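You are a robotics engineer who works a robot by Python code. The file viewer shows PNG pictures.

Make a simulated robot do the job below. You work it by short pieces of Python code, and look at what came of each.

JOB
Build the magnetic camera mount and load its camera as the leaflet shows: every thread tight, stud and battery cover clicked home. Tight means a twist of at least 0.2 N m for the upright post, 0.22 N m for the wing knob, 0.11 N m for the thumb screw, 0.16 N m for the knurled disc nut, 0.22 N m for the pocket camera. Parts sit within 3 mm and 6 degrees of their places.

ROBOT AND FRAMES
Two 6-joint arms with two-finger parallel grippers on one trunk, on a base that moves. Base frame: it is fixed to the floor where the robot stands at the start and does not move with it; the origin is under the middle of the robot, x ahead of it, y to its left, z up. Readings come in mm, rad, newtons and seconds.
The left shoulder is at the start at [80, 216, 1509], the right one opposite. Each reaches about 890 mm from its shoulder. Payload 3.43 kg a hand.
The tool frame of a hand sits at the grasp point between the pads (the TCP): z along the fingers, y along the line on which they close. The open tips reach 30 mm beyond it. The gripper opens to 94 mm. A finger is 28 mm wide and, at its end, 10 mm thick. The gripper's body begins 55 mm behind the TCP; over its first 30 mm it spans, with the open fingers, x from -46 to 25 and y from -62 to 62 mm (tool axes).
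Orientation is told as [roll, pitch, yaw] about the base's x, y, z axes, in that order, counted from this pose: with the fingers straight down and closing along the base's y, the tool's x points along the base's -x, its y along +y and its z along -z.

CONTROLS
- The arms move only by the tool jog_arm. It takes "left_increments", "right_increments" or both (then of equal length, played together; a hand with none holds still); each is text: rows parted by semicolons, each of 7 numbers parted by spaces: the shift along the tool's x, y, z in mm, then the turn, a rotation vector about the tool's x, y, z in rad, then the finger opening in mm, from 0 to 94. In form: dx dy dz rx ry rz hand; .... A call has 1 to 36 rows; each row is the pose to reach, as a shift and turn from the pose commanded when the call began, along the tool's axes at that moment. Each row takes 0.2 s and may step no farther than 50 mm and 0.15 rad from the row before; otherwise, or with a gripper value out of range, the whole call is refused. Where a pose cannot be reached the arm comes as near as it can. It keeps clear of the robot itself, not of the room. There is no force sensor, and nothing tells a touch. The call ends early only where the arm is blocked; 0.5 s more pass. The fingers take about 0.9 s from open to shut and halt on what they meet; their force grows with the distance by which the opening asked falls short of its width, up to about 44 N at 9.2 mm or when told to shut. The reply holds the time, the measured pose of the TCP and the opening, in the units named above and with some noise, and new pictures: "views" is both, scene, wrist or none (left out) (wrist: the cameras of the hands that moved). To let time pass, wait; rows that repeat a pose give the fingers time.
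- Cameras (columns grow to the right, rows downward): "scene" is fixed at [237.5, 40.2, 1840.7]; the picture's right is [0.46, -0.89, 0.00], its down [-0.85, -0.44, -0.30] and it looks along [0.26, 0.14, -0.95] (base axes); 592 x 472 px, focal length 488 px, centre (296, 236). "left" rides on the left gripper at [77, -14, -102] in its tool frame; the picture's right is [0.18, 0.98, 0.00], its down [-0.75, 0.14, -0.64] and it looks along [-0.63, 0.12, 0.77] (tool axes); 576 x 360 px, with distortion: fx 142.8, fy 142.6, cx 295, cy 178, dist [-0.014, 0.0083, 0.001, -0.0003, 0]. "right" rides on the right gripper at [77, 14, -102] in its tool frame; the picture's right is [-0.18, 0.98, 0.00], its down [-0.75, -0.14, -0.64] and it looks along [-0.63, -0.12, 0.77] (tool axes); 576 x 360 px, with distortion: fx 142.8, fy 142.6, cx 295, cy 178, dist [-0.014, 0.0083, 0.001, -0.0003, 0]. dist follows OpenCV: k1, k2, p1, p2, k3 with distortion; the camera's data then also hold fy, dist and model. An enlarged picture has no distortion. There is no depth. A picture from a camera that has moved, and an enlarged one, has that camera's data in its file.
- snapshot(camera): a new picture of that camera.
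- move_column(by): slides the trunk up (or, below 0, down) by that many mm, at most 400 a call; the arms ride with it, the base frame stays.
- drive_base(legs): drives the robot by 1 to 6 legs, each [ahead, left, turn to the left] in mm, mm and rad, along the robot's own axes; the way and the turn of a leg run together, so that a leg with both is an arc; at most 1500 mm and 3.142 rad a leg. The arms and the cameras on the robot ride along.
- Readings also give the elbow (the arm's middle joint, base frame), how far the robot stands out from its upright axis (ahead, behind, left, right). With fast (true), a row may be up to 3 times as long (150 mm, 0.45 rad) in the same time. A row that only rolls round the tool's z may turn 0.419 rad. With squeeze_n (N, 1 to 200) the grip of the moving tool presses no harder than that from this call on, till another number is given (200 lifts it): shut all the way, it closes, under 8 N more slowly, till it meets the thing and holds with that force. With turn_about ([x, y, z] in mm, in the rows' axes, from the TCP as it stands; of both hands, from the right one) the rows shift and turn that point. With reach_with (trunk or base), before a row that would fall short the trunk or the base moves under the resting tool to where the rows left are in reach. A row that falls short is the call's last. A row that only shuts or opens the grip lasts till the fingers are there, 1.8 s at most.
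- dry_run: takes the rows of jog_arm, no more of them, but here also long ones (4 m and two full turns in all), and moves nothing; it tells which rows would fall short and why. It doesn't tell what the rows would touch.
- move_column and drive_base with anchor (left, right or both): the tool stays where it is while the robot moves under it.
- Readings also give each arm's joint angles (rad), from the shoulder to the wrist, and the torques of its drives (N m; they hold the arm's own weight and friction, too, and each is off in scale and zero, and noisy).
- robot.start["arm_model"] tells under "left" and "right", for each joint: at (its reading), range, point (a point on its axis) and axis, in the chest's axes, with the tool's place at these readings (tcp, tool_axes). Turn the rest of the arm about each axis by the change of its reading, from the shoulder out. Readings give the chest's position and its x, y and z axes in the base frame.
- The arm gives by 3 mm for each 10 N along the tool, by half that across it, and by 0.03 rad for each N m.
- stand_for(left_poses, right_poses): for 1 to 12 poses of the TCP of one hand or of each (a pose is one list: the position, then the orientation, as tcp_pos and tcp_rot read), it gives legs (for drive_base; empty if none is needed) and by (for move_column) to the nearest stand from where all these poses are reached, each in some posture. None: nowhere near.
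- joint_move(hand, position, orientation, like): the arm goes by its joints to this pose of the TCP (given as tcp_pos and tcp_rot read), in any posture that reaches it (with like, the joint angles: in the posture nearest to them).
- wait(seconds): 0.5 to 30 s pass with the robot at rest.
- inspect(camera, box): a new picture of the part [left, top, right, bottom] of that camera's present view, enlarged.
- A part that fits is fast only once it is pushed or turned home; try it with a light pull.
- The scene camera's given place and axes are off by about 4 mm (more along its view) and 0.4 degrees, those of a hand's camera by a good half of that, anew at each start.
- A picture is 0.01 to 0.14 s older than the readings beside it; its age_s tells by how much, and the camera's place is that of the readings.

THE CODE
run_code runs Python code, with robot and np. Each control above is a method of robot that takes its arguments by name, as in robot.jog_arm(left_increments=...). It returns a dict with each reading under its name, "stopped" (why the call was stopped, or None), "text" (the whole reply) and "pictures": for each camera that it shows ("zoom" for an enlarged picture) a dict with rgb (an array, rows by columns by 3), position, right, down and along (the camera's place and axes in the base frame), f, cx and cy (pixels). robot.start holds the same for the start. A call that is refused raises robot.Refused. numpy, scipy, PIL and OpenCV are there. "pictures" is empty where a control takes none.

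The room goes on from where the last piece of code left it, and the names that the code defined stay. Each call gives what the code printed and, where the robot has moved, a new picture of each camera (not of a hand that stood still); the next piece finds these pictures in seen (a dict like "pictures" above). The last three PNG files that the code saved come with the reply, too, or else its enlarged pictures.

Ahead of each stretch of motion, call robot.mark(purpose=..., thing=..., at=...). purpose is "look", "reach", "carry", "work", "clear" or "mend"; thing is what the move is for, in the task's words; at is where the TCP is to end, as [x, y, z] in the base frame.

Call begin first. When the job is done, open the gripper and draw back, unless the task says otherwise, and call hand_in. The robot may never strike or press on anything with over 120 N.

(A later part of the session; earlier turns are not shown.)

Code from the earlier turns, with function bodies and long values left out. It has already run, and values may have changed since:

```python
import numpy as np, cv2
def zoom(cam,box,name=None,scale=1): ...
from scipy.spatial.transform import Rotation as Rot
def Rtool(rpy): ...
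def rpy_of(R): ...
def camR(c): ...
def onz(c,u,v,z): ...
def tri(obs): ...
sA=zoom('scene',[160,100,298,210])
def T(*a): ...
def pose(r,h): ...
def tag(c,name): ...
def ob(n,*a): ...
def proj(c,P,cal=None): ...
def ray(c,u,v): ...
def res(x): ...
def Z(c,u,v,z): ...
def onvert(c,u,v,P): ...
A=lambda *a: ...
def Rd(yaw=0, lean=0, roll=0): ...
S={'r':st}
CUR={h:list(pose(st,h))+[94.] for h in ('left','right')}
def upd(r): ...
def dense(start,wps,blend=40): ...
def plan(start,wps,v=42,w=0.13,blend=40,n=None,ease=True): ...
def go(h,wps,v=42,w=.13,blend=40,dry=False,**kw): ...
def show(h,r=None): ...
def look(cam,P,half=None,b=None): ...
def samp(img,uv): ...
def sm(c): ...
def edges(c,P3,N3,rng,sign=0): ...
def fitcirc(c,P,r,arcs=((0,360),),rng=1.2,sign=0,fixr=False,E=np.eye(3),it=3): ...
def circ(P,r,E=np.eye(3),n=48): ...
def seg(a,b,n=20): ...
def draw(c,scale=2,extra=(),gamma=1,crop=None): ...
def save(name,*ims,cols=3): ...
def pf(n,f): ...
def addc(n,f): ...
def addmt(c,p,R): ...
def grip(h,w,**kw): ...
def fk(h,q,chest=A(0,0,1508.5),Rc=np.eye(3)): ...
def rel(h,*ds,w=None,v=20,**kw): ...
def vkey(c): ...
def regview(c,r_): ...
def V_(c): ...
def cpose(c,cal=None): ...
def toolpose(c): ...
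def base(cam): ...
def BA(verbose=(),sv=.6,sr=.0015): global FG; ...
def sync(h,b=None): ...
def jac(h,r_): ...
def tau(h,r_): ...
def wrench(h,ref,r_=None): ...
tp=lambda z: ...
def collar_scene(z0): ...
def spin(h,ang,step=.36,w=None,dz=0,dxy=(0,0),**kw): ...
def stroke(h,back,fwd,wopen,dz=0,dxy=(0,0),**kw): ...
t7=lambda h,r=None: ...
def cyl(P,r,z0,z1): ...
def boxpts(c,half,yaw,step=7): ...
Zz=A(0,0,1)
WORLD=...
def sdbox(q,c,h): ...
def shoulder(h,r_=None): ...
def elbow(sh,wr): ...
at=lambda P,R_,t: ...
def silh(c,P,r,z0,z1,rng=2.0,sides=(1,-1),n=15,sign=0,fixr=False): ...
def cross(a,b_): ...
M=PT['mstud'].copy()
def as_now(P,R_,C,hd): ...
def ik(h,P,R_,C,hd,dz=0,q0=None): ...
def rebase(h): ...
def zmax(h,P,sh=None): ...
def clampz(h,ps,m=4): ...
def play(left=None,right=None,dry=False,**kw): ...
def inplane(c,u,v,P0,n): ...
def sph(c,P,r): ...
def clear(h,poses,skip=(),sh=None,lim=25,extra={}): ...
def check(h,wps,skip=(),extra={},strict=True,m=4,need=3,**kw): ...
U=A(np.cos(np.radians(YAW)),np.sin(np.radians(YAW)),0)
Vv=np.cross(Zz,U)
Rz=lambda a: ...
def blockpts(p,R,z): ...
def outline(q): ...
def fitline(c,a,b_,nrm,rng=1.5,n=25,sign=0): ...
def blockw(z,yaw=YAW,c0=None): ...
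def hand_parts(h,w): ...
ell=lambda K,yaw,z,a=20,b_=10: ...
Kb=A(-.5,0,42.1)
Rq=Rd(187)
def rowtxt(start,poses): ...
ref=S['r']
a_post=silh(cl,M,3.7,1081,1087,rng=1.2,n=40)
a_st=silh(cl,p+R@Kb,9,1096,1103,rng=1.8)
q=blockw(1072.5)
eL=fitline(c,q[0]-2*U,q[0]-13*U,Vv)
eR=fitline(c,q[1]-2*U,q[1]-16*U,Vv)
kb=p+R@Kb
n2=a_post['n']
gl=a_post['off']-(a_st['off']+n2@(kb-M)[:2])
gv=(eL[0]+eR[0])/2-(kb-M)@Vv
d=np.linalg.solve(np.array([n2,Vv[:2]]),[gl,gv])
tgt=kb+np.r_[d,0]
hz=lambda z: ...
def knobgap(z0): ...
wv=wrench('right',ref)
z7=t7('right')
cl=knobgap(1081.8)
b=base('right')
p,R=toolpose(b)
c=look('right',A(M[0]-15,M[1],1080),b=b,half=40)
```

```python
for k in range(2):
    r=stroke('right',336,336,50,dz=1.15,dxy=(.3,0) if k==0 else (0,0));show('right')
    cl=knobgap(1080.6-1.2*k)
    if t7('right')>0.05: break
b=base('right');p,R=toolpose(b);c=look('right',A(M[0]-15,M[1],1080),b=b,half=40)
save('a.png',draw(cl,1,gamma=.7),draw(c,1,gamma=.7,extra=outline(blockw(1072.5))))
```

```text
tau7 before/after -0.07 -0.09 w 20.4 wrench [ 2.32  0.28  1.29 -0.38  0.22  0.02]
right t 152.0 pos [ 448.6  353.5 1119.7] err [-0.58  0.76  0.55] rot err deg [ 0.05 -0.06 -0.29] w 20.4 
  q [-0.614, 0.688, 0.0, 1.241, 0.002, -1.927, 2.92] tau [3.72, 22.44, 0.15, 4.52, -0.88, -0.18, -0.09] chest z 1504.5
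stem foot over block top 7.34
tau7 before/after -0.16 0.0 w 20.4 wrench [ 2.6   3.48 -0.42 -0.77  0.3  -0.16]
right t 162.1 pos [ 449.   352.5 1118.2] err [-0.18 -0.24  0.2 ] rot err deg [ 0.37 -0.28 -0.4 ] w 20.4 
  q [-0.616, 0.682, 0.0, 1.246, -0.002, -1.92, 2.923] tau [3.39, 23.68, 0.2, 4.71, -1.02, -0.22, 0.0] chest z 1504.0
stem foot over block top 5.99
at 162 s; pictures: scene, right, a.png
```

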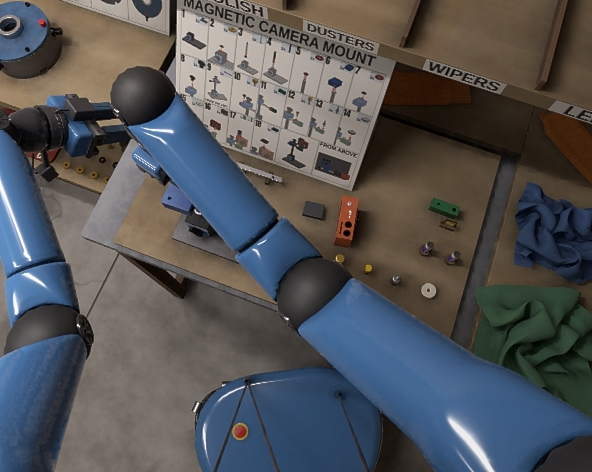

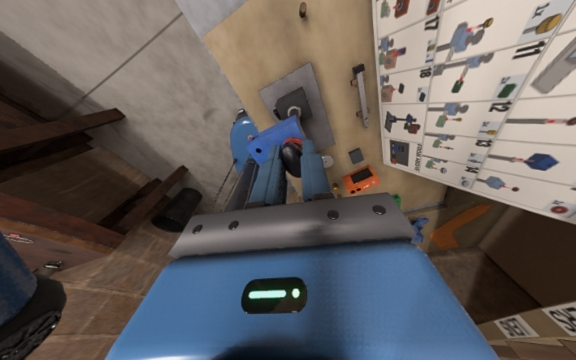

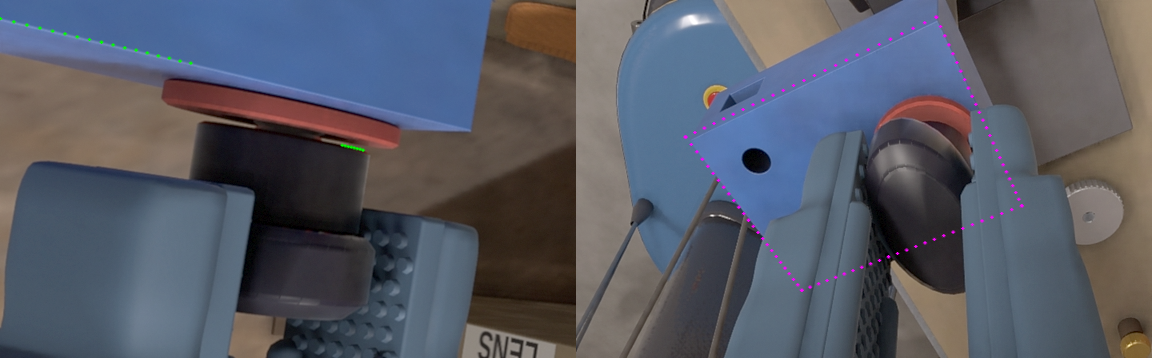

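```python
grip('right',50);spin('right',-336,step=.4,dxy=(-.9,.1));r0=grip('right',0);print('zero',t7('right'),r0['right_width'])
tot=0
for a in (276,60):
    r=spin('right',a,step=.39,dz=a/360*1.2);tot+=a
    p,R=pose(r,'right');print(tot,'tau',r['right_joint torques'],'yaw err',np.degrees(Rot.from_matrix(R@CUR['right'][1].T).as_rotvec())[2],'w',r['right_width'])
    if t7('right')>.1: break
cl=knobgap(1078.2)
b=base('right');p,R=toolpose(b);c=look('right',A(M[0]-15,M[1],1080),b=b,half=40)
save('a.png',draw(cl,2,gamma=.7));save('b.png',draw(c,2,gamma=.7,extra=outline(blockw(1072.5))+[ell(M,-97+10,1100,20.5,10)]))
```

```text
zero -0.14 20.2
276 tau [-0.32, 21.32, 0.06, 4.12, 0.18, -0.36, -0.09] yaw err -0.07056958698682592 w 20.0
336 tau [2.15, 21.79, 0.15, 4.13, -0.36, 0.11, -0.19] yaw err 0.055139748101792806 w 20.0
stem foot over block top 4.82
at 172 s; pictures: scene, a.png, b.png
```

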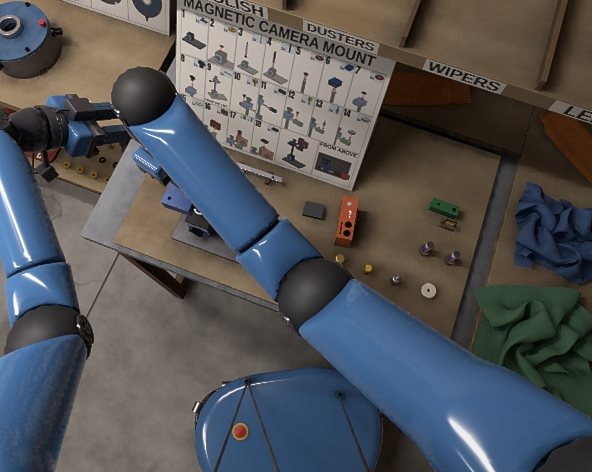

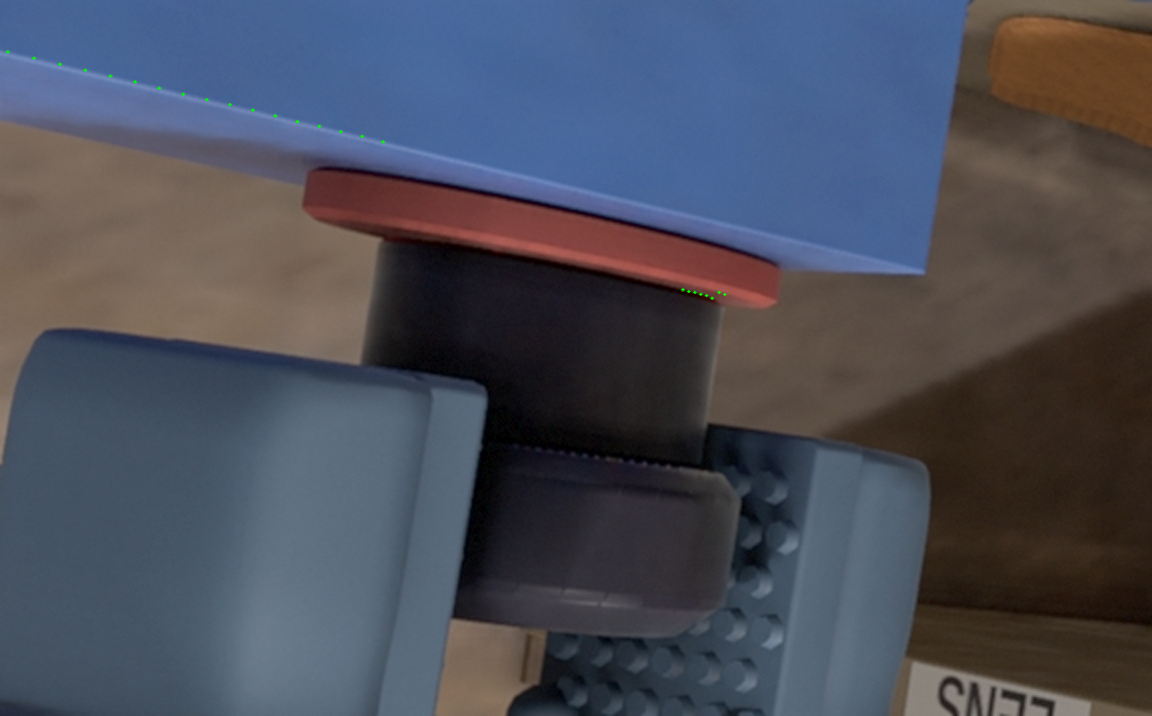

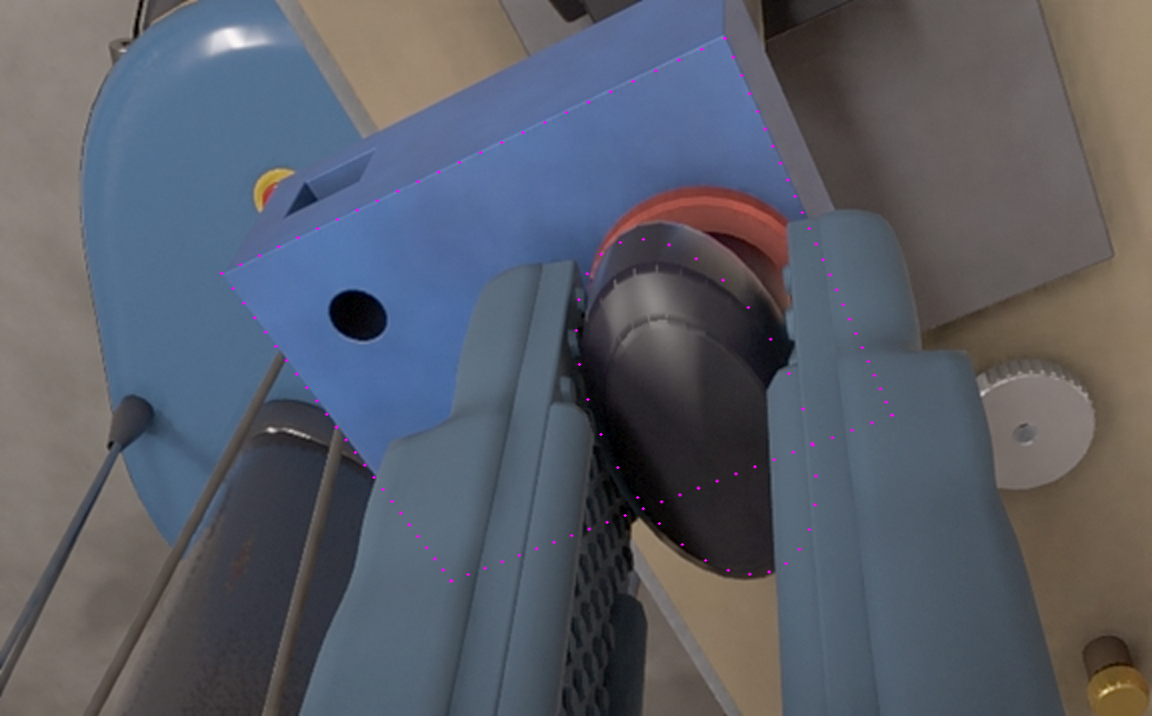

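```python
grip('right',50);spin('right',-190,step=.4);r0=grip('right',0,squeeze_n=18);print('zero',t7('right'),r0['right_width'])
def tighten(h,steps,thr,zero,pitch=1.2,sgn=1):
    tot=0
    for a in steps:
        r=spin(h,a,dz=a/360*pitch);tot+=a
        p,R=pose(r,h);print(tot,'tau7 %.2f'%(sgn*(t7(h)-zero)),'yaw lag %.2f'%np.degrees(Rot.from_matrix(R@CUR[h][1].T).as_rotvec())[2],'w',r[h+'_width'])
        if sgn*(t7(h)-zero)>thr: return True
    return False
print(tighten('right',(75,20,20,20,20,20,15),.22,-.16))
b=base('right');p,R=toolpose(b);c=look('right',A(M[0]-15,M[1],1080),b=b,half=40);bl=base('left');cl=look('left',A(M[0],M[1],1085),b=bl)
save('a.png',draw(cl,1,gamma=.7),draw(c,1,gamma=.7,extra=outline(blockw(1072.5))))
```

```text
zero -0.12 19.9
75 tau7 -0.03 yaw lag -0.12 w 19.8
95 tau7 0.19 yaw lag 0.11 w 19.8
115 tau7 0.35 yaw lag 0.23 w 19.8
True
at 180 s; pictures: scene, right, a.png
```

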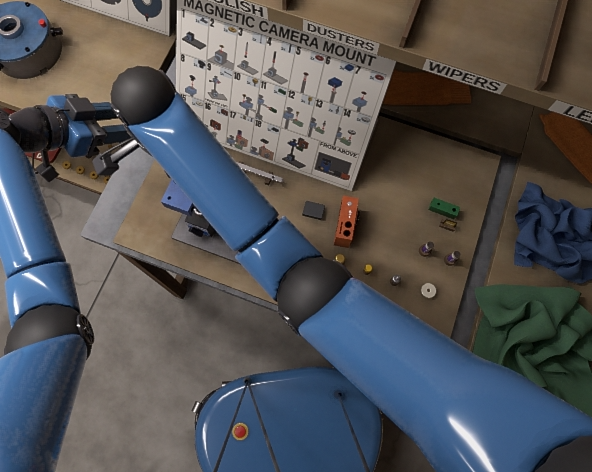

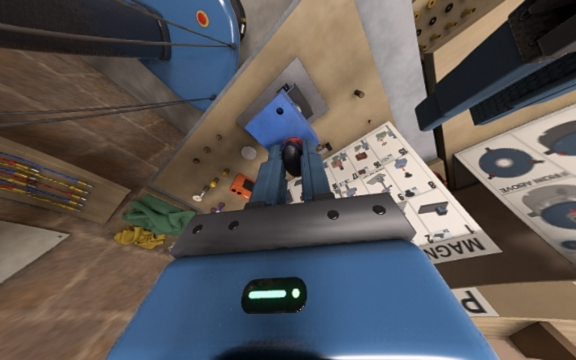

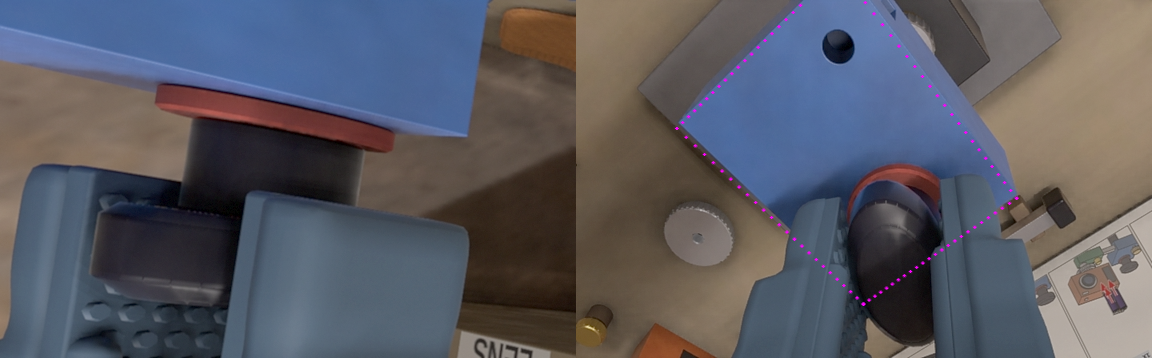

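```python
tighten('right',(14,),.22,-.16,pitch=0)
sb=base('scene');Sbar=look('scene',A(593,315,868),b=sb)
save('a.png',draw(Sbar,2,gamma=.8))
bl=base('left');Lbar=look('left',A(593,315,868),b=bl,half=45);save('b.png',draw(Lbar,2,gamma=.8))
b=base('right');Rbar=look('right',A(593,315,868),b=b,half=60);save('c.png',draw(Rbar,2,gamma=.8))
```

```text
14 tau7 0.40 yaw lag 0.19 w 20.6
at 181 s; pictures: scene, right, a.png, b.png, c.png
```

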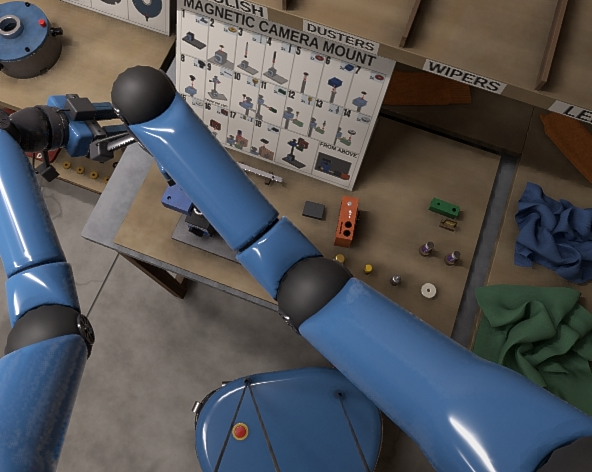

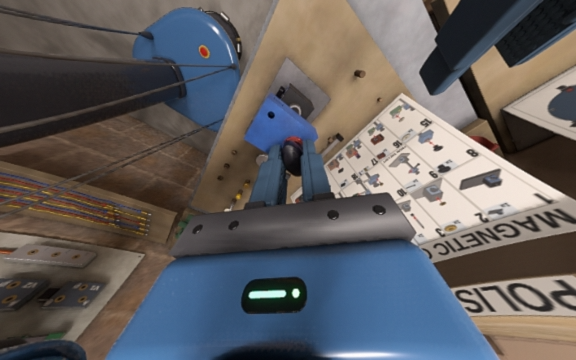

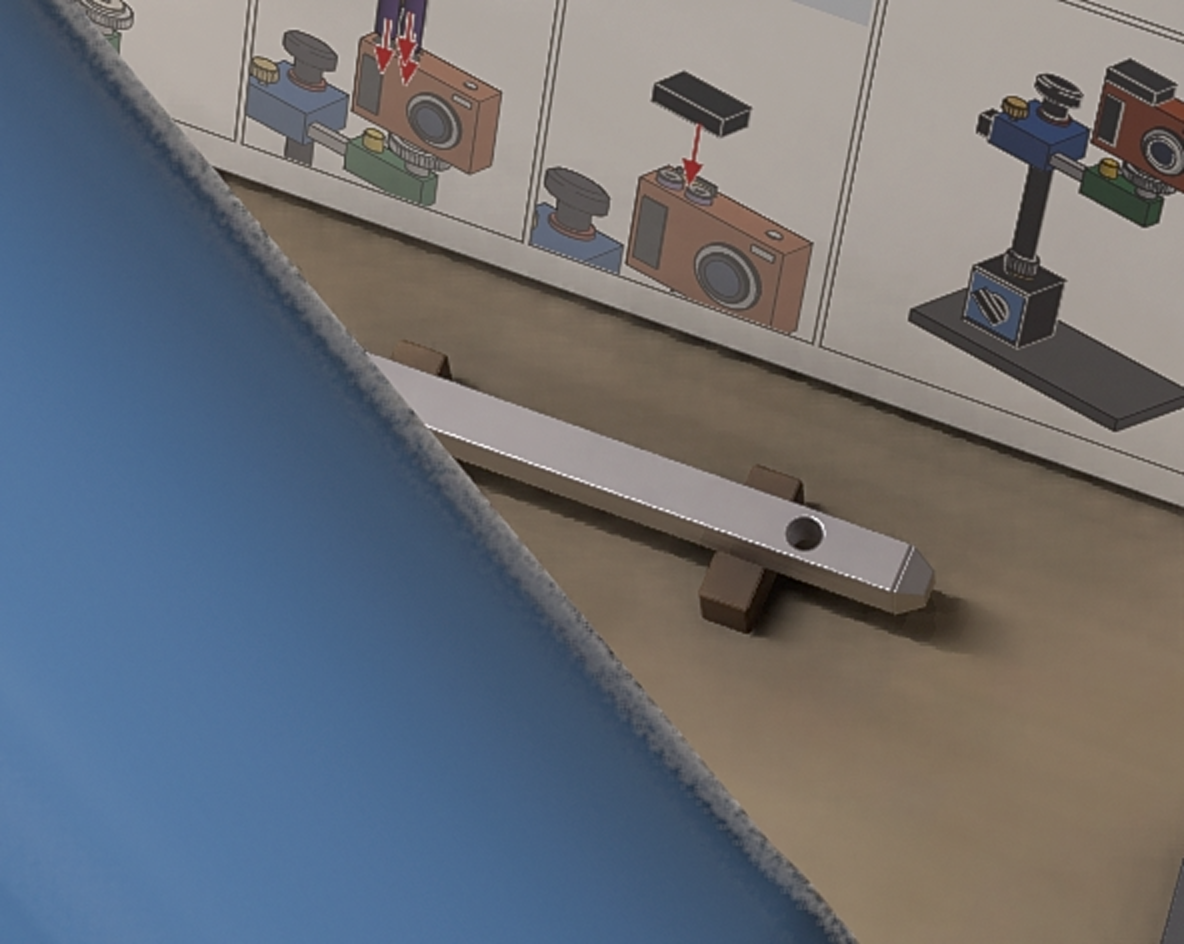

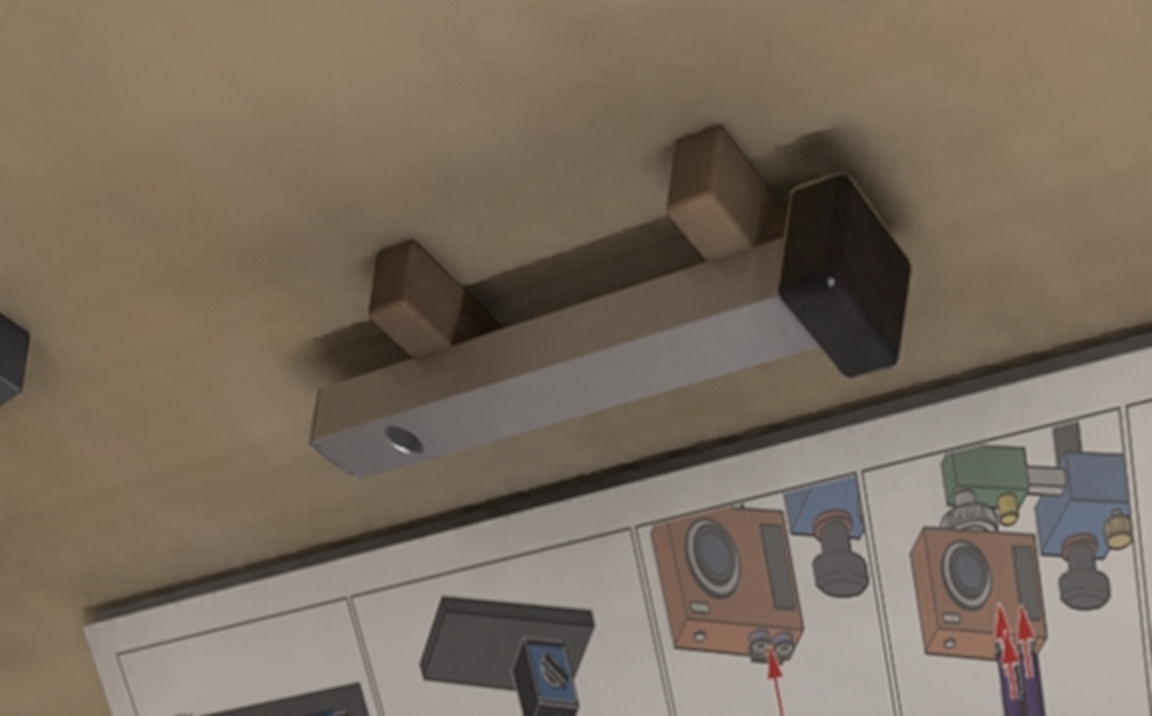

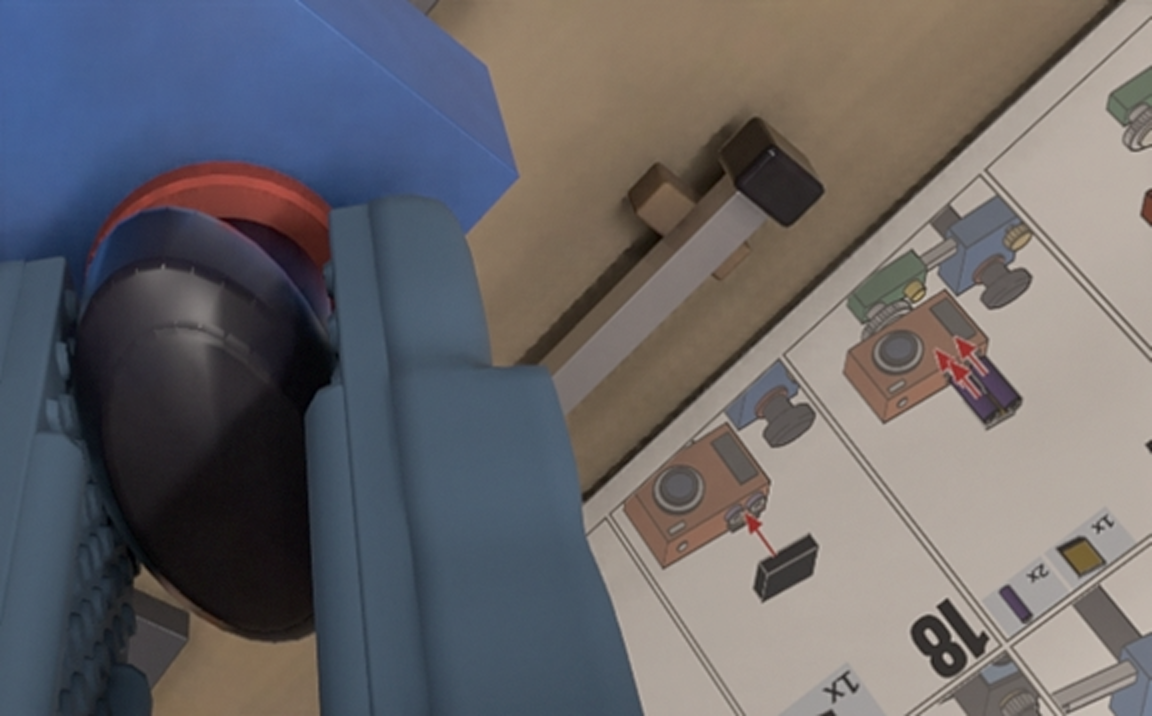

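```python
bh=T((Sbar,805,533),(Lbar,404,440));print('hole',bh)
tf=T((Sbar,893,591),(Lbar,312,441));tb=T((Sbar,911,546),(Lbar,358,478));print(tf,tb)
hd=[T((sA,*a),(Lbar,*b_),(Rbar,*c_)) for a,b_,c_ in (((605,553),(780,291),(738,183)),((565,541),(831,281),(773,149)),((592,491),(898,362),(822,187)),((628,503),(849,377),(786,226)))]
for q in hd: print(q)
hc=np.mean([q[0] for q in hd],0);e=hc-bh[0];print(hc,e,np.degrees(np.arctan2(e[1],e[0])))
print('head bottom',T((sA,574,573),(Lbar,846,175)),'cradle1 top',T((sA,658,603),(Lbar,690,200)),'cradle2',T((Sbar,728,598),(Lbar,388,308)))
print('tip',Z(Sbar,933,582,bh[0][2]-2.5),'bar lower edge',T((Sbar,893,614),(Lbar,319,391)))
Cc=S['r']['chest position'][:2];print(S['r']['chest position'],shoulder('left'),shoulder('right'))
```

```text
hole (array([597.83, 273.67, 874.11]), [0.31, 0.31])
(array([595.21, 254.36, 874.16]), [0.29, 0.29]) (array([604.41, 255.61, 874.16]), [0.32, 0.32])
(array([579.67, 368.91, 876.45]), [0.74, 0.95, 0.36])
(array([577.91, 378.98, 877.68]), [0.38, 0.56, 0.27])
(array([593.7 , 380.78, 876.4 ]), [0.19, 0.15, 0.31])
(array([595.04, 370.71, 876.78]), [0.1, 0.14, 0.16])
[586.58 374.85 876.83] [-11.24 101.17   2.72] 96.34185886580804
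head bottom (array([577.45, 378.76, 860.9 ]), [0.01, 0.01]) cradle1 top (array([576.75, 353.38, 864.04]), [2.37, 2.37]) cradle2 (array([583.99, 282.56, 863.02]), [0.56, 0.56])
tip [601.34 249.54 871.61] bar lower edge (array([594.89, 254.43, 864.8 ]), [0.13, 0.13])
[65.8, -53.6, 1504.7] [   7.96  168.82 1504.71] [ 254.3  -185.07 1504.67]
at 181 s; pictures: none, as the robot has not moved
```

```python
p,R=toolpose(b);print(p,np.degrees(rpy_of(R)))
c1=look('left',A(M[0]-15,M[1],1095),b=bl,half=35)
c2=look('right',A(499,68,868),b=b);c3=look('left',A(499,68,868),b=bl);c4=look('scene',A(499,68,868),b=sb)
save('a.png',draw(c1,2,gamma=.6,extra=[seg(np.r_[M[:2],1075],np.r_[M[:2],1115],9)]))
ex=[circ(A(500,67.5,z),9) for z in (878,868)]+[circ(A(500,67.5,851.5),7)]
save('b.png',*[draw(c_,4,gamma=.7,extra=ex,crop=(A(499,68,868),200)) for c_ in (c2,c3,c4)])
Lf=zoom('scene',[195,70,250,114]);Lf=tag(Lf,'scene');save('c.png',draw(Lf,2))
```

```text
[ 448.49  352.13 1117.01] [  0.01  -0.11 -35.81]
at 181 s; pictures: a.png, b.png, c.png
```

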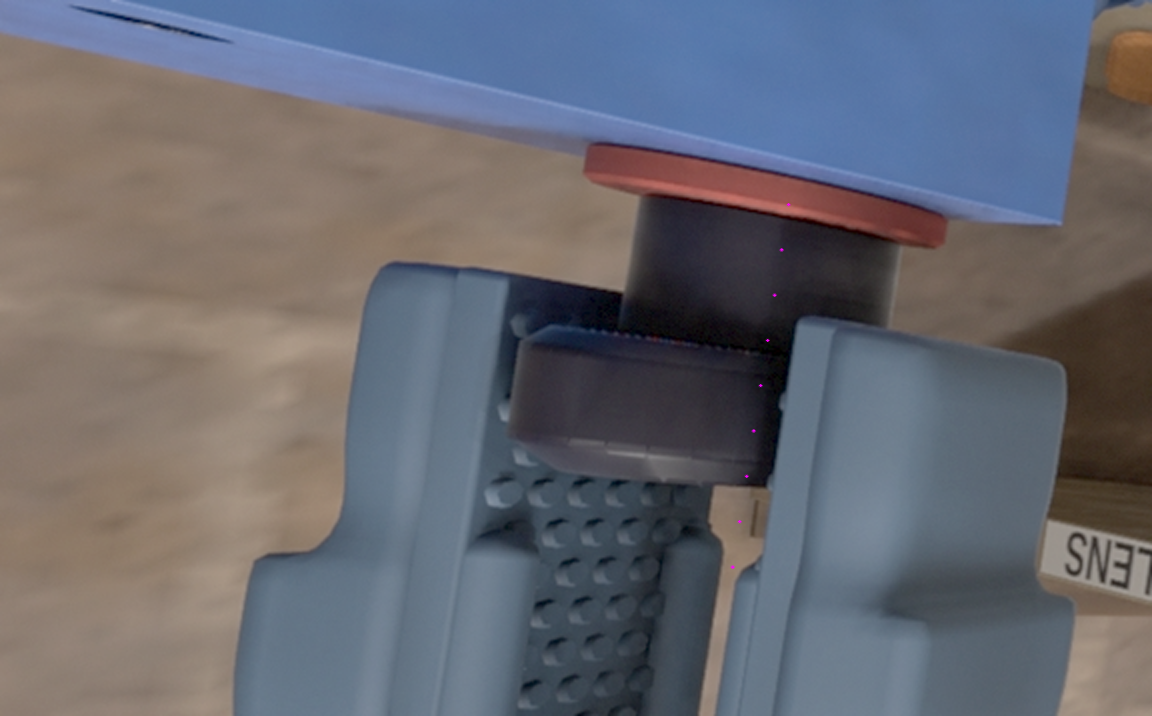

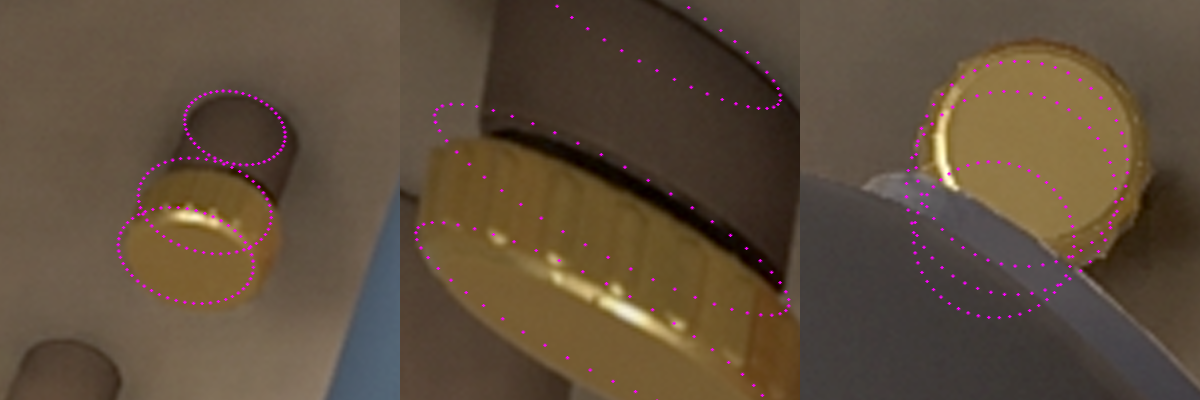

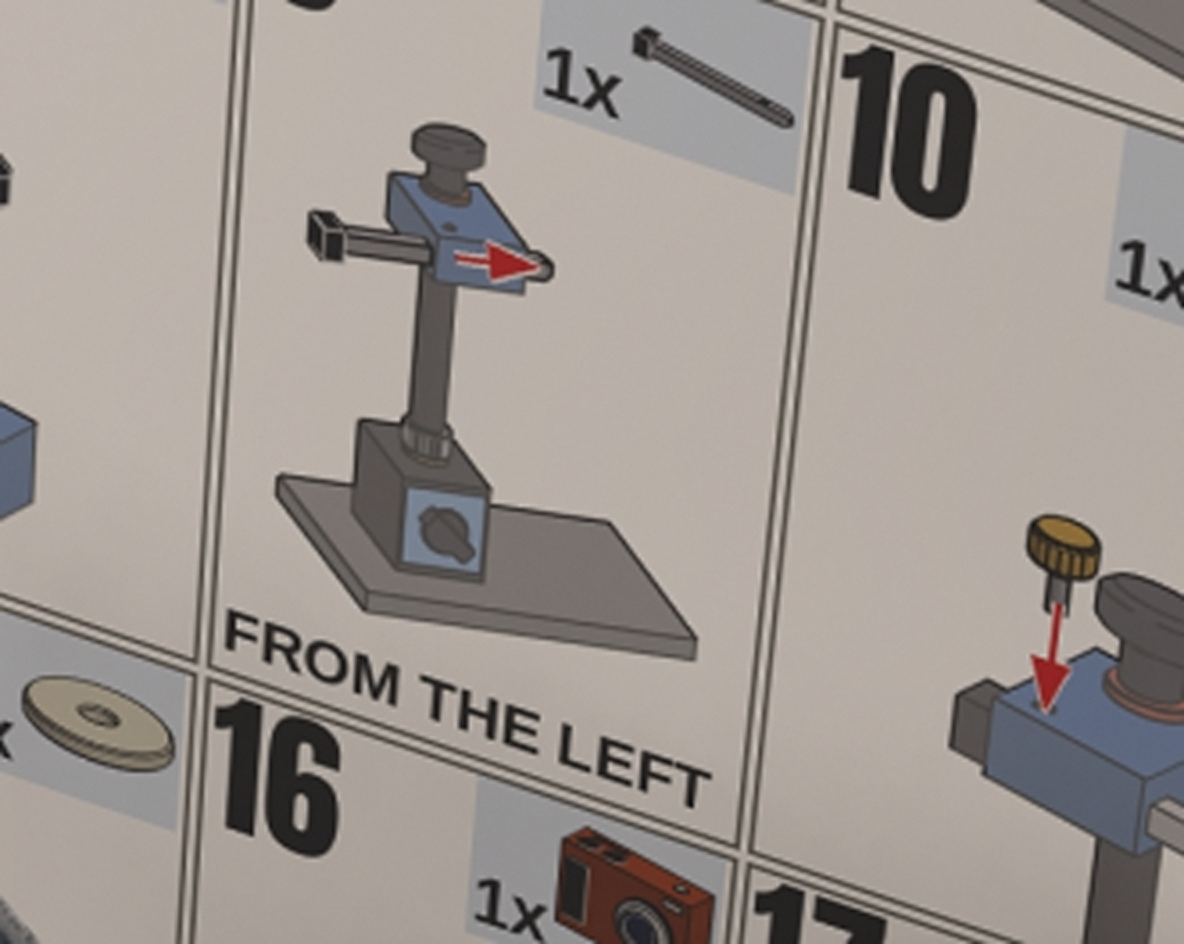

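```python
c=look('right',A(M[0]-20,M[1],1080),b=b,half=45)
q=blockw(1072.5)
eL=fitline(c,q[0]-4*U,q[3]+3*U,Vv,rng=2);eR=fitline(c,q[1]-30*U,q[2]+3*U,Vv,rng=2);eF=fitline(c,q[2]+3*Vv,q[3]-3*Vv,U,rng=2)
print(eL,eR,eF,'yaw off deg',np.degrees(-eL[1]/27.9),np.degrees(-eR[1]/14.9),np.degrees(-eF[1]/21.8))
save('a.png',draw(c,2,gamma=.6,extra=[ell(M-A(0,.6,0),-20,1101.5,20.2,10),ell(M-A(0,.6,0),-20,1106,16.5,7.5)]))
```

```text
[0.1  0.31] [0.06 0.17] [-0.36  0.29] yaw off deg -0.6366197723675814 -0.6537102360553018 -0.7621915623299942
at 181 s; pictures: a.png
```

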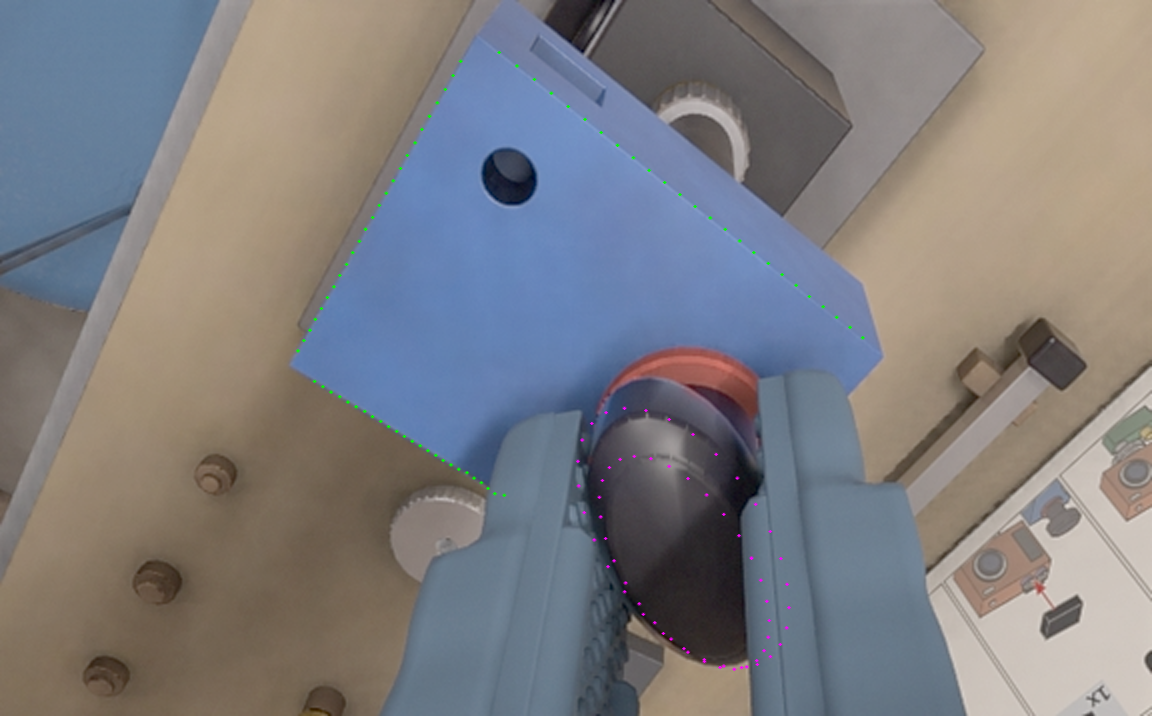

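```python
WORLD['knob']=np.concatenate([ell(M,-24,z,20.3,10) for z in (1092,1097,1102)]+[ell(M,-24,1106,16.5,7.5),cyl(M,9.5,1076,1092)]);WORLD.pop('post',None)
def clear(h,poses,skip=(),sh=None,lim=25,extra={}):
    sh=shoulder(h) if sh is None else sh;out={}
    def cap(Q,a,b_): t=np.clip((Q-a)@(b_-a)/((b_-a)@(b_-a)),0,1);return np.linalg.norm(Q-a-t[:,None]*(b_-a),axis=1).min()
    for i,(p,R,w) in enumerate(poses):
        wr=p-205*R[:,2];el=elbow(sh,wr);hp=hand_parts(h,w);hp.update(extra)
        f=(wr-el)/319.7;sd=np.cross(f,Zz);sd/=np.linalg.norm(sd);up=np.cross(sd,f);mid=wr-215*(f*.9934+up*.115)
        for n,Q in WORLD.items():
            if n in skip: continue
            q=(Q-p)@R
            for k,bs in hp.items():
                d=min(sdbox(q,*b_).min() for b_ in bs)
                if d<out.get((n,k),(lim,))[0]: out[n,k]=(round(d,1),i)
            d=min(cap(Q,mid,wr)-41,cap(Q,el,mid)-48)
            if d<out.get((n,'forearm'),(lim,))[0]: out[n,'forearm']=(round(d,1),i)
    print('clearance (%d rows):'%len(poses),{k:(float(v[0]),v[1]) for k,v in out.items()})
    return min([v[0] for v in out.values()]+[lim])
azr=96.4;HB=A(586.55,374.85,869.1);vbar=A(np.cos(np.radians(azr)),np.sin(np.radians(azr)),0)
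WORLD['bar']=np.concatenate([boxpts(HB-65*vbar,A(5,60,5),azr-90,4),boxpts(HB,A(8,5,8),azr-90,4)])
WORLD['cradle']=np.concatenate([boxpts(HB-d*vbar-[0,0,11],A(17,4,6),azr-90,4) for d in (21,92)])
ht=A(-3,0,20)
for lean in (-12,-18,-24):
  for dz in (-110,-135):
    Rl_=Rd(azr-180,lean);g=at(HB,Rl_,ht)
    print(lean,dz,ik('left',g,Rl_,Cc,34.85,dz-3.3));clear('left',[(g,Rl_,30)],sh=shoulder('left')+[0,0,dz],lim=30)
  fin=np.r_[M[:2],1057.2]-38.2*U+29.8*Vv
  for s_ in (0,14,135): print('   insert',s_,ik('left',at(fin+s_*Vv,Rd(-83.5,lean),ht),Rd(-83.5,lean),Cc,34.85,0))
```

```text
-12 -110 q [-0.34  1.13 -0.06 -0.24 -1.05 -1.61] D 677 margin -0.09 (j4)  <<<<
clearance (1 rows): {('leaflet', 'finger'): (8.8, 0), ('bar', 'finger'): (7.0, 0), ('blue', 'forearm'): (12.7, 0), ('washer2', 'forearm'): (20.9, 0), ('knob', 'forearm'): (5.3, 0), ('cradle', 'finger'): (6.7, 0)}
-12 -135 q [-0.34  0.83  0.67 -0.21 -1.47 -1.71] D 667 margin 0.54 (j6)
clearance (1 rows): {('leaflet', 'finger'): (8.8, 0), ('bar', 'finger'): (7.0, 0), ('blue', 'forearm'): (1.5, 0), ('washer2', 'forearm'): (11.6, 0), ('knob', 'forearm'): (3.3, 0), ('cradle', 'finger'): (6.7, 0)}
   insert 0 q [-0.22  0.28  1.76 -0.22 -1.97 -1.94] D 493 margin 0.04 (j6)
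   insert 14 q [-0.19  0.29  1.74 -0.22 -1.96 -1.97] D 496 margin 0.05 (j6)
   insert 135 q [ 0.05  0.42  1.54 -0.19 -1.85 -2.18] D 540 margin 0.16 (j6)
-18 -110 q [-0.37  1.13 -0.06 -0.36 -1.05 -1.51] D 677 margin -0.10 (j4)  <<<<
clearance (1 rows): {('leaflet', 'finger'): (8.8, 0), ('leaflet', 'body'): (29.4, 0), ('bar', 'finger'): (7.0, 0), ('blue', 'forearm'): (22.0, 0), ('knob', 'forearm'): (21.9, 0), ('cradle', 'finger'): (6.7, 0)}
-18 -135 q [-0.37  1.24 -0.24 -0.37 -1.   -1.49] D 666 margin -0.27 (j4)  <<<<
clearance (1 rows): {('leaflet', 'finger'): (8.8, 0), ('leaflet', 'body'): (29.4, 0), ('bar', 'finger'): (7.0, 0), ('blue', 'forearm'): (14.3, 0), ('washer2', 'forearm'): (26.3, 0), ('knob', 'forearm'): (21.3, 0), ('cradle', 'finger'): (6.7, 0)}
   insert 0 q [-0.27  0.26  1.77 -0.33 -1.93 -1.93] D 490 margin 0.07 (j6)
   insert 14 q [-0.24  0.27  1.75 -0.32 -1.92 -1.95] D 493 margin 0.09 (j6)
   insert 135 q [ 0.01  0.39  1.58 -0.28 -1.8  -2.16] D 533 margin 0.21 (j6)
-24 -110 q [-0.41  1.1  -0.02 -0.48 -1.08 -1.43] D 679 margin -0.06 (j4)  <<<<
clearance (1 rows): {('leaflet', 'finger'): (9.0, 0), ('leaflet', 'body'): (26.6, 0), ('bar', 'finger'): (7.0, 0), ('cradle', 'finger'): (6.6, 0)}
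-24 -135 q [-0.41  1.22 -0.22 -0.5  -1.02 -1.39] D 668 margin -0.26 (j4)  <<<<
clearance (1 rows): {('leaflet', 'finger'): (9.0, 0), ('leaflet', 'body'): (26.6, 0), ('bar', 'finger'): (7.0, 0), ('blue', 'forearm'): (29.3, 0), ('cradle', 'finger'): (6.6, 0)}
   insert 0 q [-0.32  0.24  1.76 -0.44 -1.9  -1.91] D 490 margin 0.11 (j6)
   insert 14 q [-0.29  0.25  1.76 -0.43 -1.88 -1.94] D 493 margin 0.12 (j6)
   insert 135 q [-0.03  0.35  1.6  -0.38 -1.75 -2.14] D 527 margin 0.26 (j6)
at 181 s; pictures: none, as the robot has not moved
```

```python
robot.mark(purpose='clear',thing='wing knob',at=[470,335,1145])
grip('right',50);rebase('right');rebase('left')
RL=Rd(azr-180,-20);gL=at(HB,RL,ht);TH=A(501.2,67.3,880)
p0=CUR['right'][0];Rt=Rd(7);gR=at(A(TH[0],TH[1],880),Rt,A(-8,0,22))
wr_=[(p0+A(6,2,28),CUR['right'][1],50,12),(A(515,290,1135),Rd(-18),46,40),(A(gR[0],gR[1],1034),Rt,40)]
pr_=check('right',wr_)
wl_=[(A(540,480,1070),Rd(-55,15),36,50),(gL+[0,0,150],RL,32)]
pl_=check('left',wl_)
pl_=[tuple(CUR['left'])]*4+pl_
# the hands against each other
for i in range(max(len(pl_),len(pr_))):
    a=pl_[min(i,len(pl_)-1)];b_=pr_[min(i,len(pr_)-1)]
    pa=[a[0]+a[1]@v for v in (A(0,0,10),A(0,0,-90),A(0,0,-205),A(87,-14,-110))];pb=[b_[0]+b_[1]@v for v in (A(0,0,10),A(0,0,-90),A(0,0,-205),A(87,14,-110))]
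    print(int(min(np.linalg.norm(u-v) for u in pa for v in pb)),end=' ')
shl_=shoulder('left');shr_=shoulder('right')
for dz in (40,80,110,132):
    clear('left',[(gL+[0,0,150-dz],RL,32)],sh=shl_-[0,0,dz]);clear('right',[(A(gR[0],gR[1],1034-dz),Rt,40)],sh=shr_-[0,0,dz])
```

```text
clearance (47 rows): {('blue', 'finger'): (18.3, 0), ('washer2', 'finger'): (19.1, 0), ('knob', 'finger'): (12.4, 2)}
every row is in reach
clearance (41 rows): {}
left hand would fall short: row 6, 7, 8, 9, 10, 11, 12, 13, 14 (row 6: the arm would meet the other arm; short by 14.0 mm and 0.14 rad; no clear posture reaches the last pose from here; it does with the base 0.0 mm ahead and -200.0 to the left and the trunk moved by -150.0; it does with the tool turned by [0.401, -0.297, -0.122] rad about the base axes; with reach_with the robot looks for a place from which the rows are in reach)
Traceback (most recent call last):
  File "code82", line 9, in <module>
    pl_=check('left',wl_)
  File "code54", line 22, in check
    if strict and 'every row is in reach' not in r['text']: raise RuntimeError('out of reach')
                                                            ^^^^^^^^^^^^^^^^^^^^^^^^^^^^^^^^^^
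RuntimeError: out of reach
at 182 s; pictures: scene, right
```

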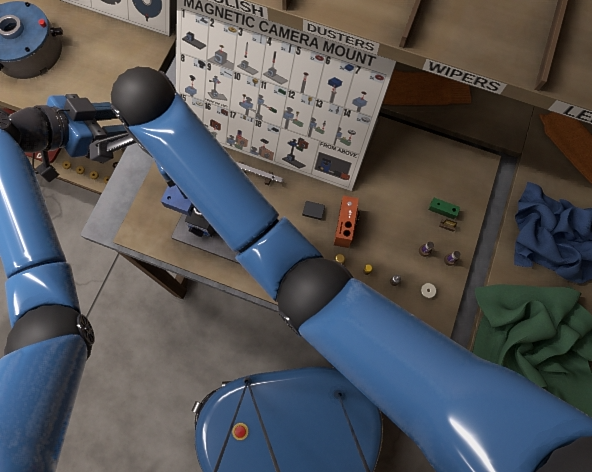

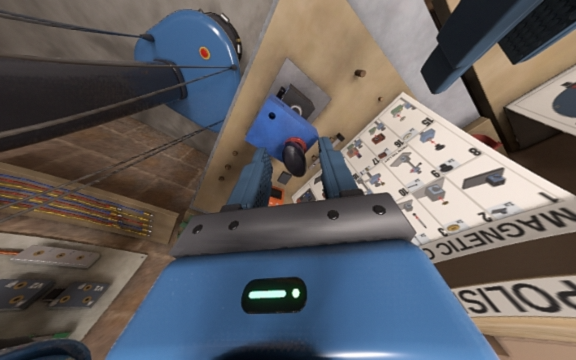

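```python
pl_=plan(CUR['left'],wl_);pl_=[tuple(CUR['left'])]*5+pl_
def handgap(pl_,pr_):
    out=[]
    for i in range(max(len(pl_),len(pr_))):
        a=pl_[min(i,len(pl_)-1)];b_=pr_[min(i,len(pr_)-1)];pts=[]
        for h,q,cy in (('left',a,-14),('right',b_,14)):
            wr=q[0]-205*q[1][:,2];pts.append(np.array([q[0]+q[1]@v for v in (A(0,0,10),A(0,0,-90),A(87,cy,-110))]+list(seg(wr,elbow(shoulder(h),wr),8))))
        out.append(int(np.linalg.norm(pts[0][:,None]-pts[1][None],axis=2).min()))
    print('centre gaps',out)
handgap(pl_,pr_);play(left=pl_,right=pr_,dry=True)
shl_=shoulder('left');shr_=shoulder('right')
for dz in (40,80,110,132):
    clear('left',[(gL+[0,0,150-dz],RL,32)],sh=shl_-[0,0,dz]);clear('right',[(A(gR[0],gR[1],1034-dz),Rt,40)],sh=shr_-[0,0,dz])
b=base('right');c=look('right',A(M[0]-20,M[1],1080),b=b,half=45);q=blockw(1072.5)
eL=fitline(c,q[0]-14*U,q[3]+3*U,Vv,rng=2);eF=fitline(c,q[2]+3*Vv,q[3]-3*Vv,U,rng=2);print(np.degrees(-eL[1]/22.9),np.degrees(-eF[1]/21.8))
save('a.png',draw(c,1,gamma=.6,extra=[ell(M-A(0,.6,0),-24,1101.5,20.2,10)]))
```

```text
centre gaps [146, 171, 202, 235, 258, 275, 290, 307, 327, 341, 343, 334, 319, 302, 282, 263, 237, 216, 207]
every row is in reach
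clearance (1 rows): {}
clearance (1 rows): {}
clearance (1 rows): {}
clearance (1 rows): {}
clearance (1 rows): {('bar', 'finger'): (20.6, 0)}
clearance (1 rows): {('camera', 'finger'): (24.4, 0), ('pin', 'finger'): (23.8, 0), ('thumb', 'finger'): (18.1, 0)}
clearance (1 rows): {('leaflet', 'finger'): (16.3, 0), ('bar', 'finger'): (8.0, 0), ('blue', 'forearm'): (23.5, 0), ('cradle', 'finger'): (14.1, 0)}
clearance (1 rows): {('camera', 'finger'): (23.7, 0), ('pin', 'finger'): (20.3, 0), ('thumb', 'finger'): (10.1, 0)}
-0.7505997316124322 -0.7621915623299942
at 182 s; pictures: scene, a.png
```

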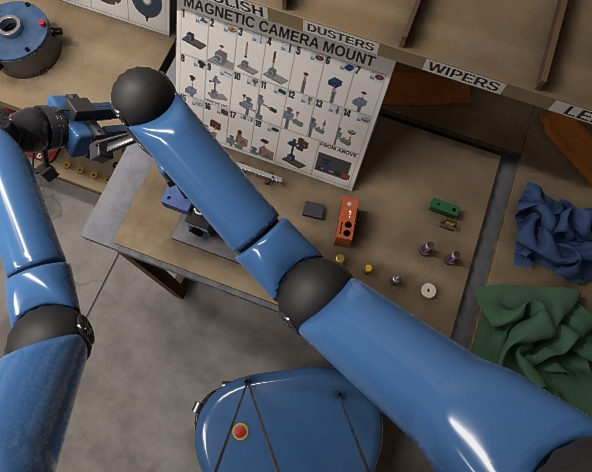

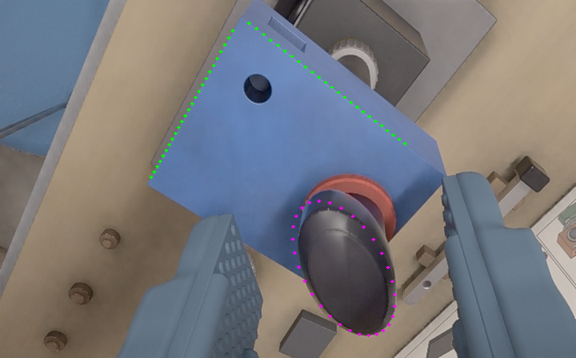

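```python
robot.mark(purpose='reach',thing='cross bar',at=list(gL))
play(left=pl_,right=pr_);show('left');show('right')
b=base('right');c=look('right',TH,b=b);ft=fitcirc(c,TH,9,rng=2);pf('thumb',ft)
bl=base('left');cl=look('left',HB-40*vbar,b=bl,half=55)
def barlines(HB,v):
    u=np.cross(v,Zz);w=np.cross(u,v)
    return outline([HB+8*u*a+5*v*b_+8*w for a,b_ in ((1,1),(1,-1),(-1,-1),(-1,1))])+outline([HB+5*u*a-v*b_+5*w for a,b_ in ((1,5),(1,120.5),(-1,120.5),(-1,5))])
save('a.png',draw(c,1,gamma=.8),draw(cl,1,gamma=.8,extra=barlines(HB,vbar)))
```

```text
left t 186.4 pos [ 588.2  370.7 1038.8] err [ 1.2  -0.15 -0.12] rot err deg [ 0.18 -0.09  0.14] w 31.9 
  q [-0.391, 0.792, 0.0, 0.75, -0.351, -1.508, -1.658] tau [-0.75, 18.76, 0.55, 7.15, -0.42, -0.14, -0.05] chest z 1504.7
right t 186.4 pos [ 494.7   66.9 1034.4] err [1.44 0.57 0.4 ] rot err deg [ 0.18 -0.04  0.33] w 39.8 
  q [-0.199, 0.009, 0.0, 1.983, 0.0, -1.988, 0.679] tau [0.54, 9.64, 0.48, 4.57, 0.04, 0.2, -0.16] chest z 1504.7
thumb [502.35  67.75 880.  ] r 9.09 mad 0.112
at 186 s; pictures: scene, right, left, a.png
```

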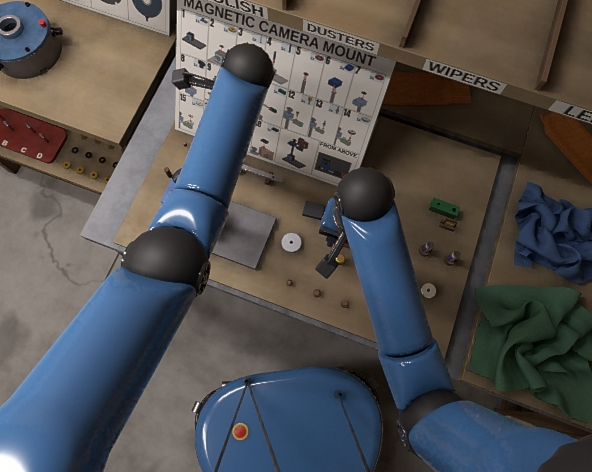

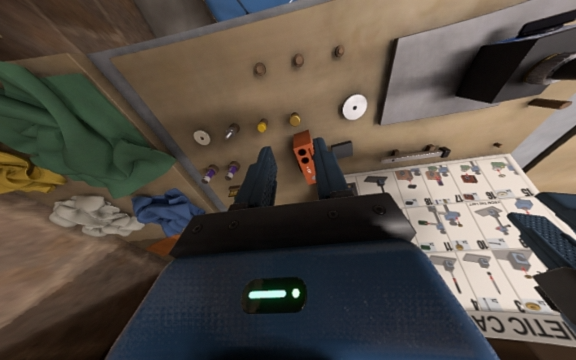

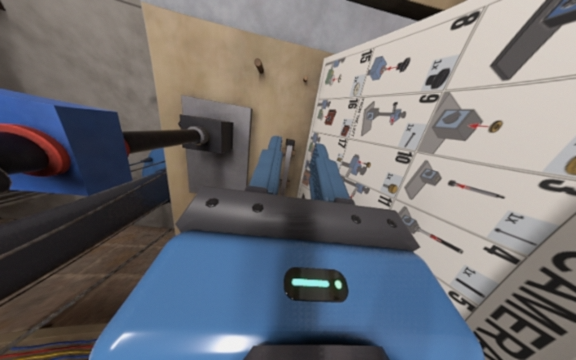

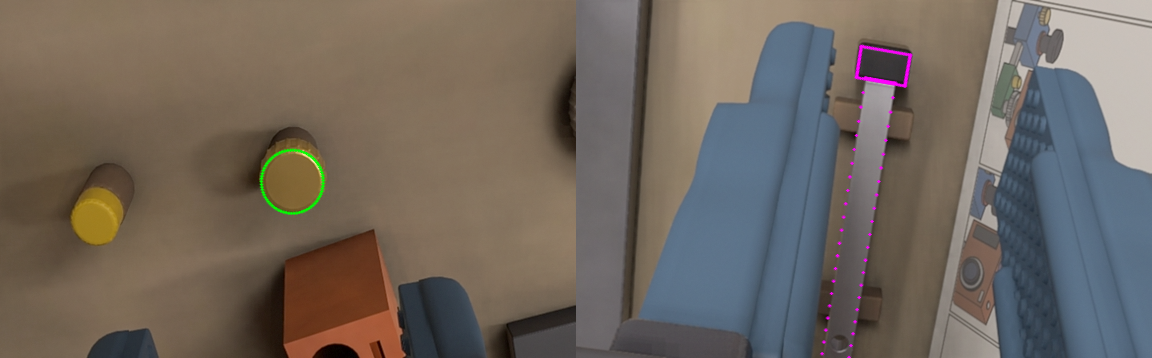

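```python
r=upd(robot.move_column(by=-132))
for h in CUR: CUR[h][0]=CUR[h][0]+[0,0,-132]
show('left');show('right')
b=base('right');c=look('right',TH,b=b);ft2=fitcirc(c,ft['P'],9,rng=2);pf('thumb',ft2);print(tri([ft['ob'],ft2['ob']]),toolpose(b)[0])
bl=base('left');cl=look('left',HB-30*vbar,b=bl,half=45);ubar=np.cross(vbar,Zz)
top=HB+[0,0,5];print('bar sides',fitline(cl,top+5*ubar-30*vbar,top+5*ubar-80*vbar,ubar),fitline(cl,top-5*ubar-30*vbar,top-5*ubar-80*vbar,ubar),toolpose(bl)[0])
save('a.png',draw(c,2,gamma=.8));save('b.png',draw(cl,2,gamma=.7,extra=barlines(HB,vbar)[:4]))
```

```text
left t 188.6 pos [587.4 371.3 906.7] err [ 0.4   0.45 -0.22] rot err deg [ 0.19 -0.19  0.21] w 31.9 
  q [-0.391, 0.796, 0.0, 0.74, -0.351, -1.499, -1.655] tau [-0.73, 19.14, 0.45, 6.78, -0.43, -0.04, 0.0] chest z 1375.3
right t 188.6 pos [493.5  66.7 902.9] err [0.24 0.37 0.9 ] rot err deg [ 0.19 -0.15  0.33] w 39.8 
  q [-0.197, 0.009, 0.0, 1.977, 0.0, -1.983, 0.679] tau [0.41, 9.07, 0.15, 4.62, 0.01, 0.37, -0.17] chest z 1375.3
thumb [500.64  66.92 880.  ] r 8.73 mad 0.096
(array([503.84,  67.2 , 875.41]), [0.47, 0.47]) [493.23  66.57 902.41]
bar sides [0.09 0.09] [0.17 0.05] [587.55 370.68 906.68]
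at 189 s; pictures: scene, right, left, a.png, b.png
```

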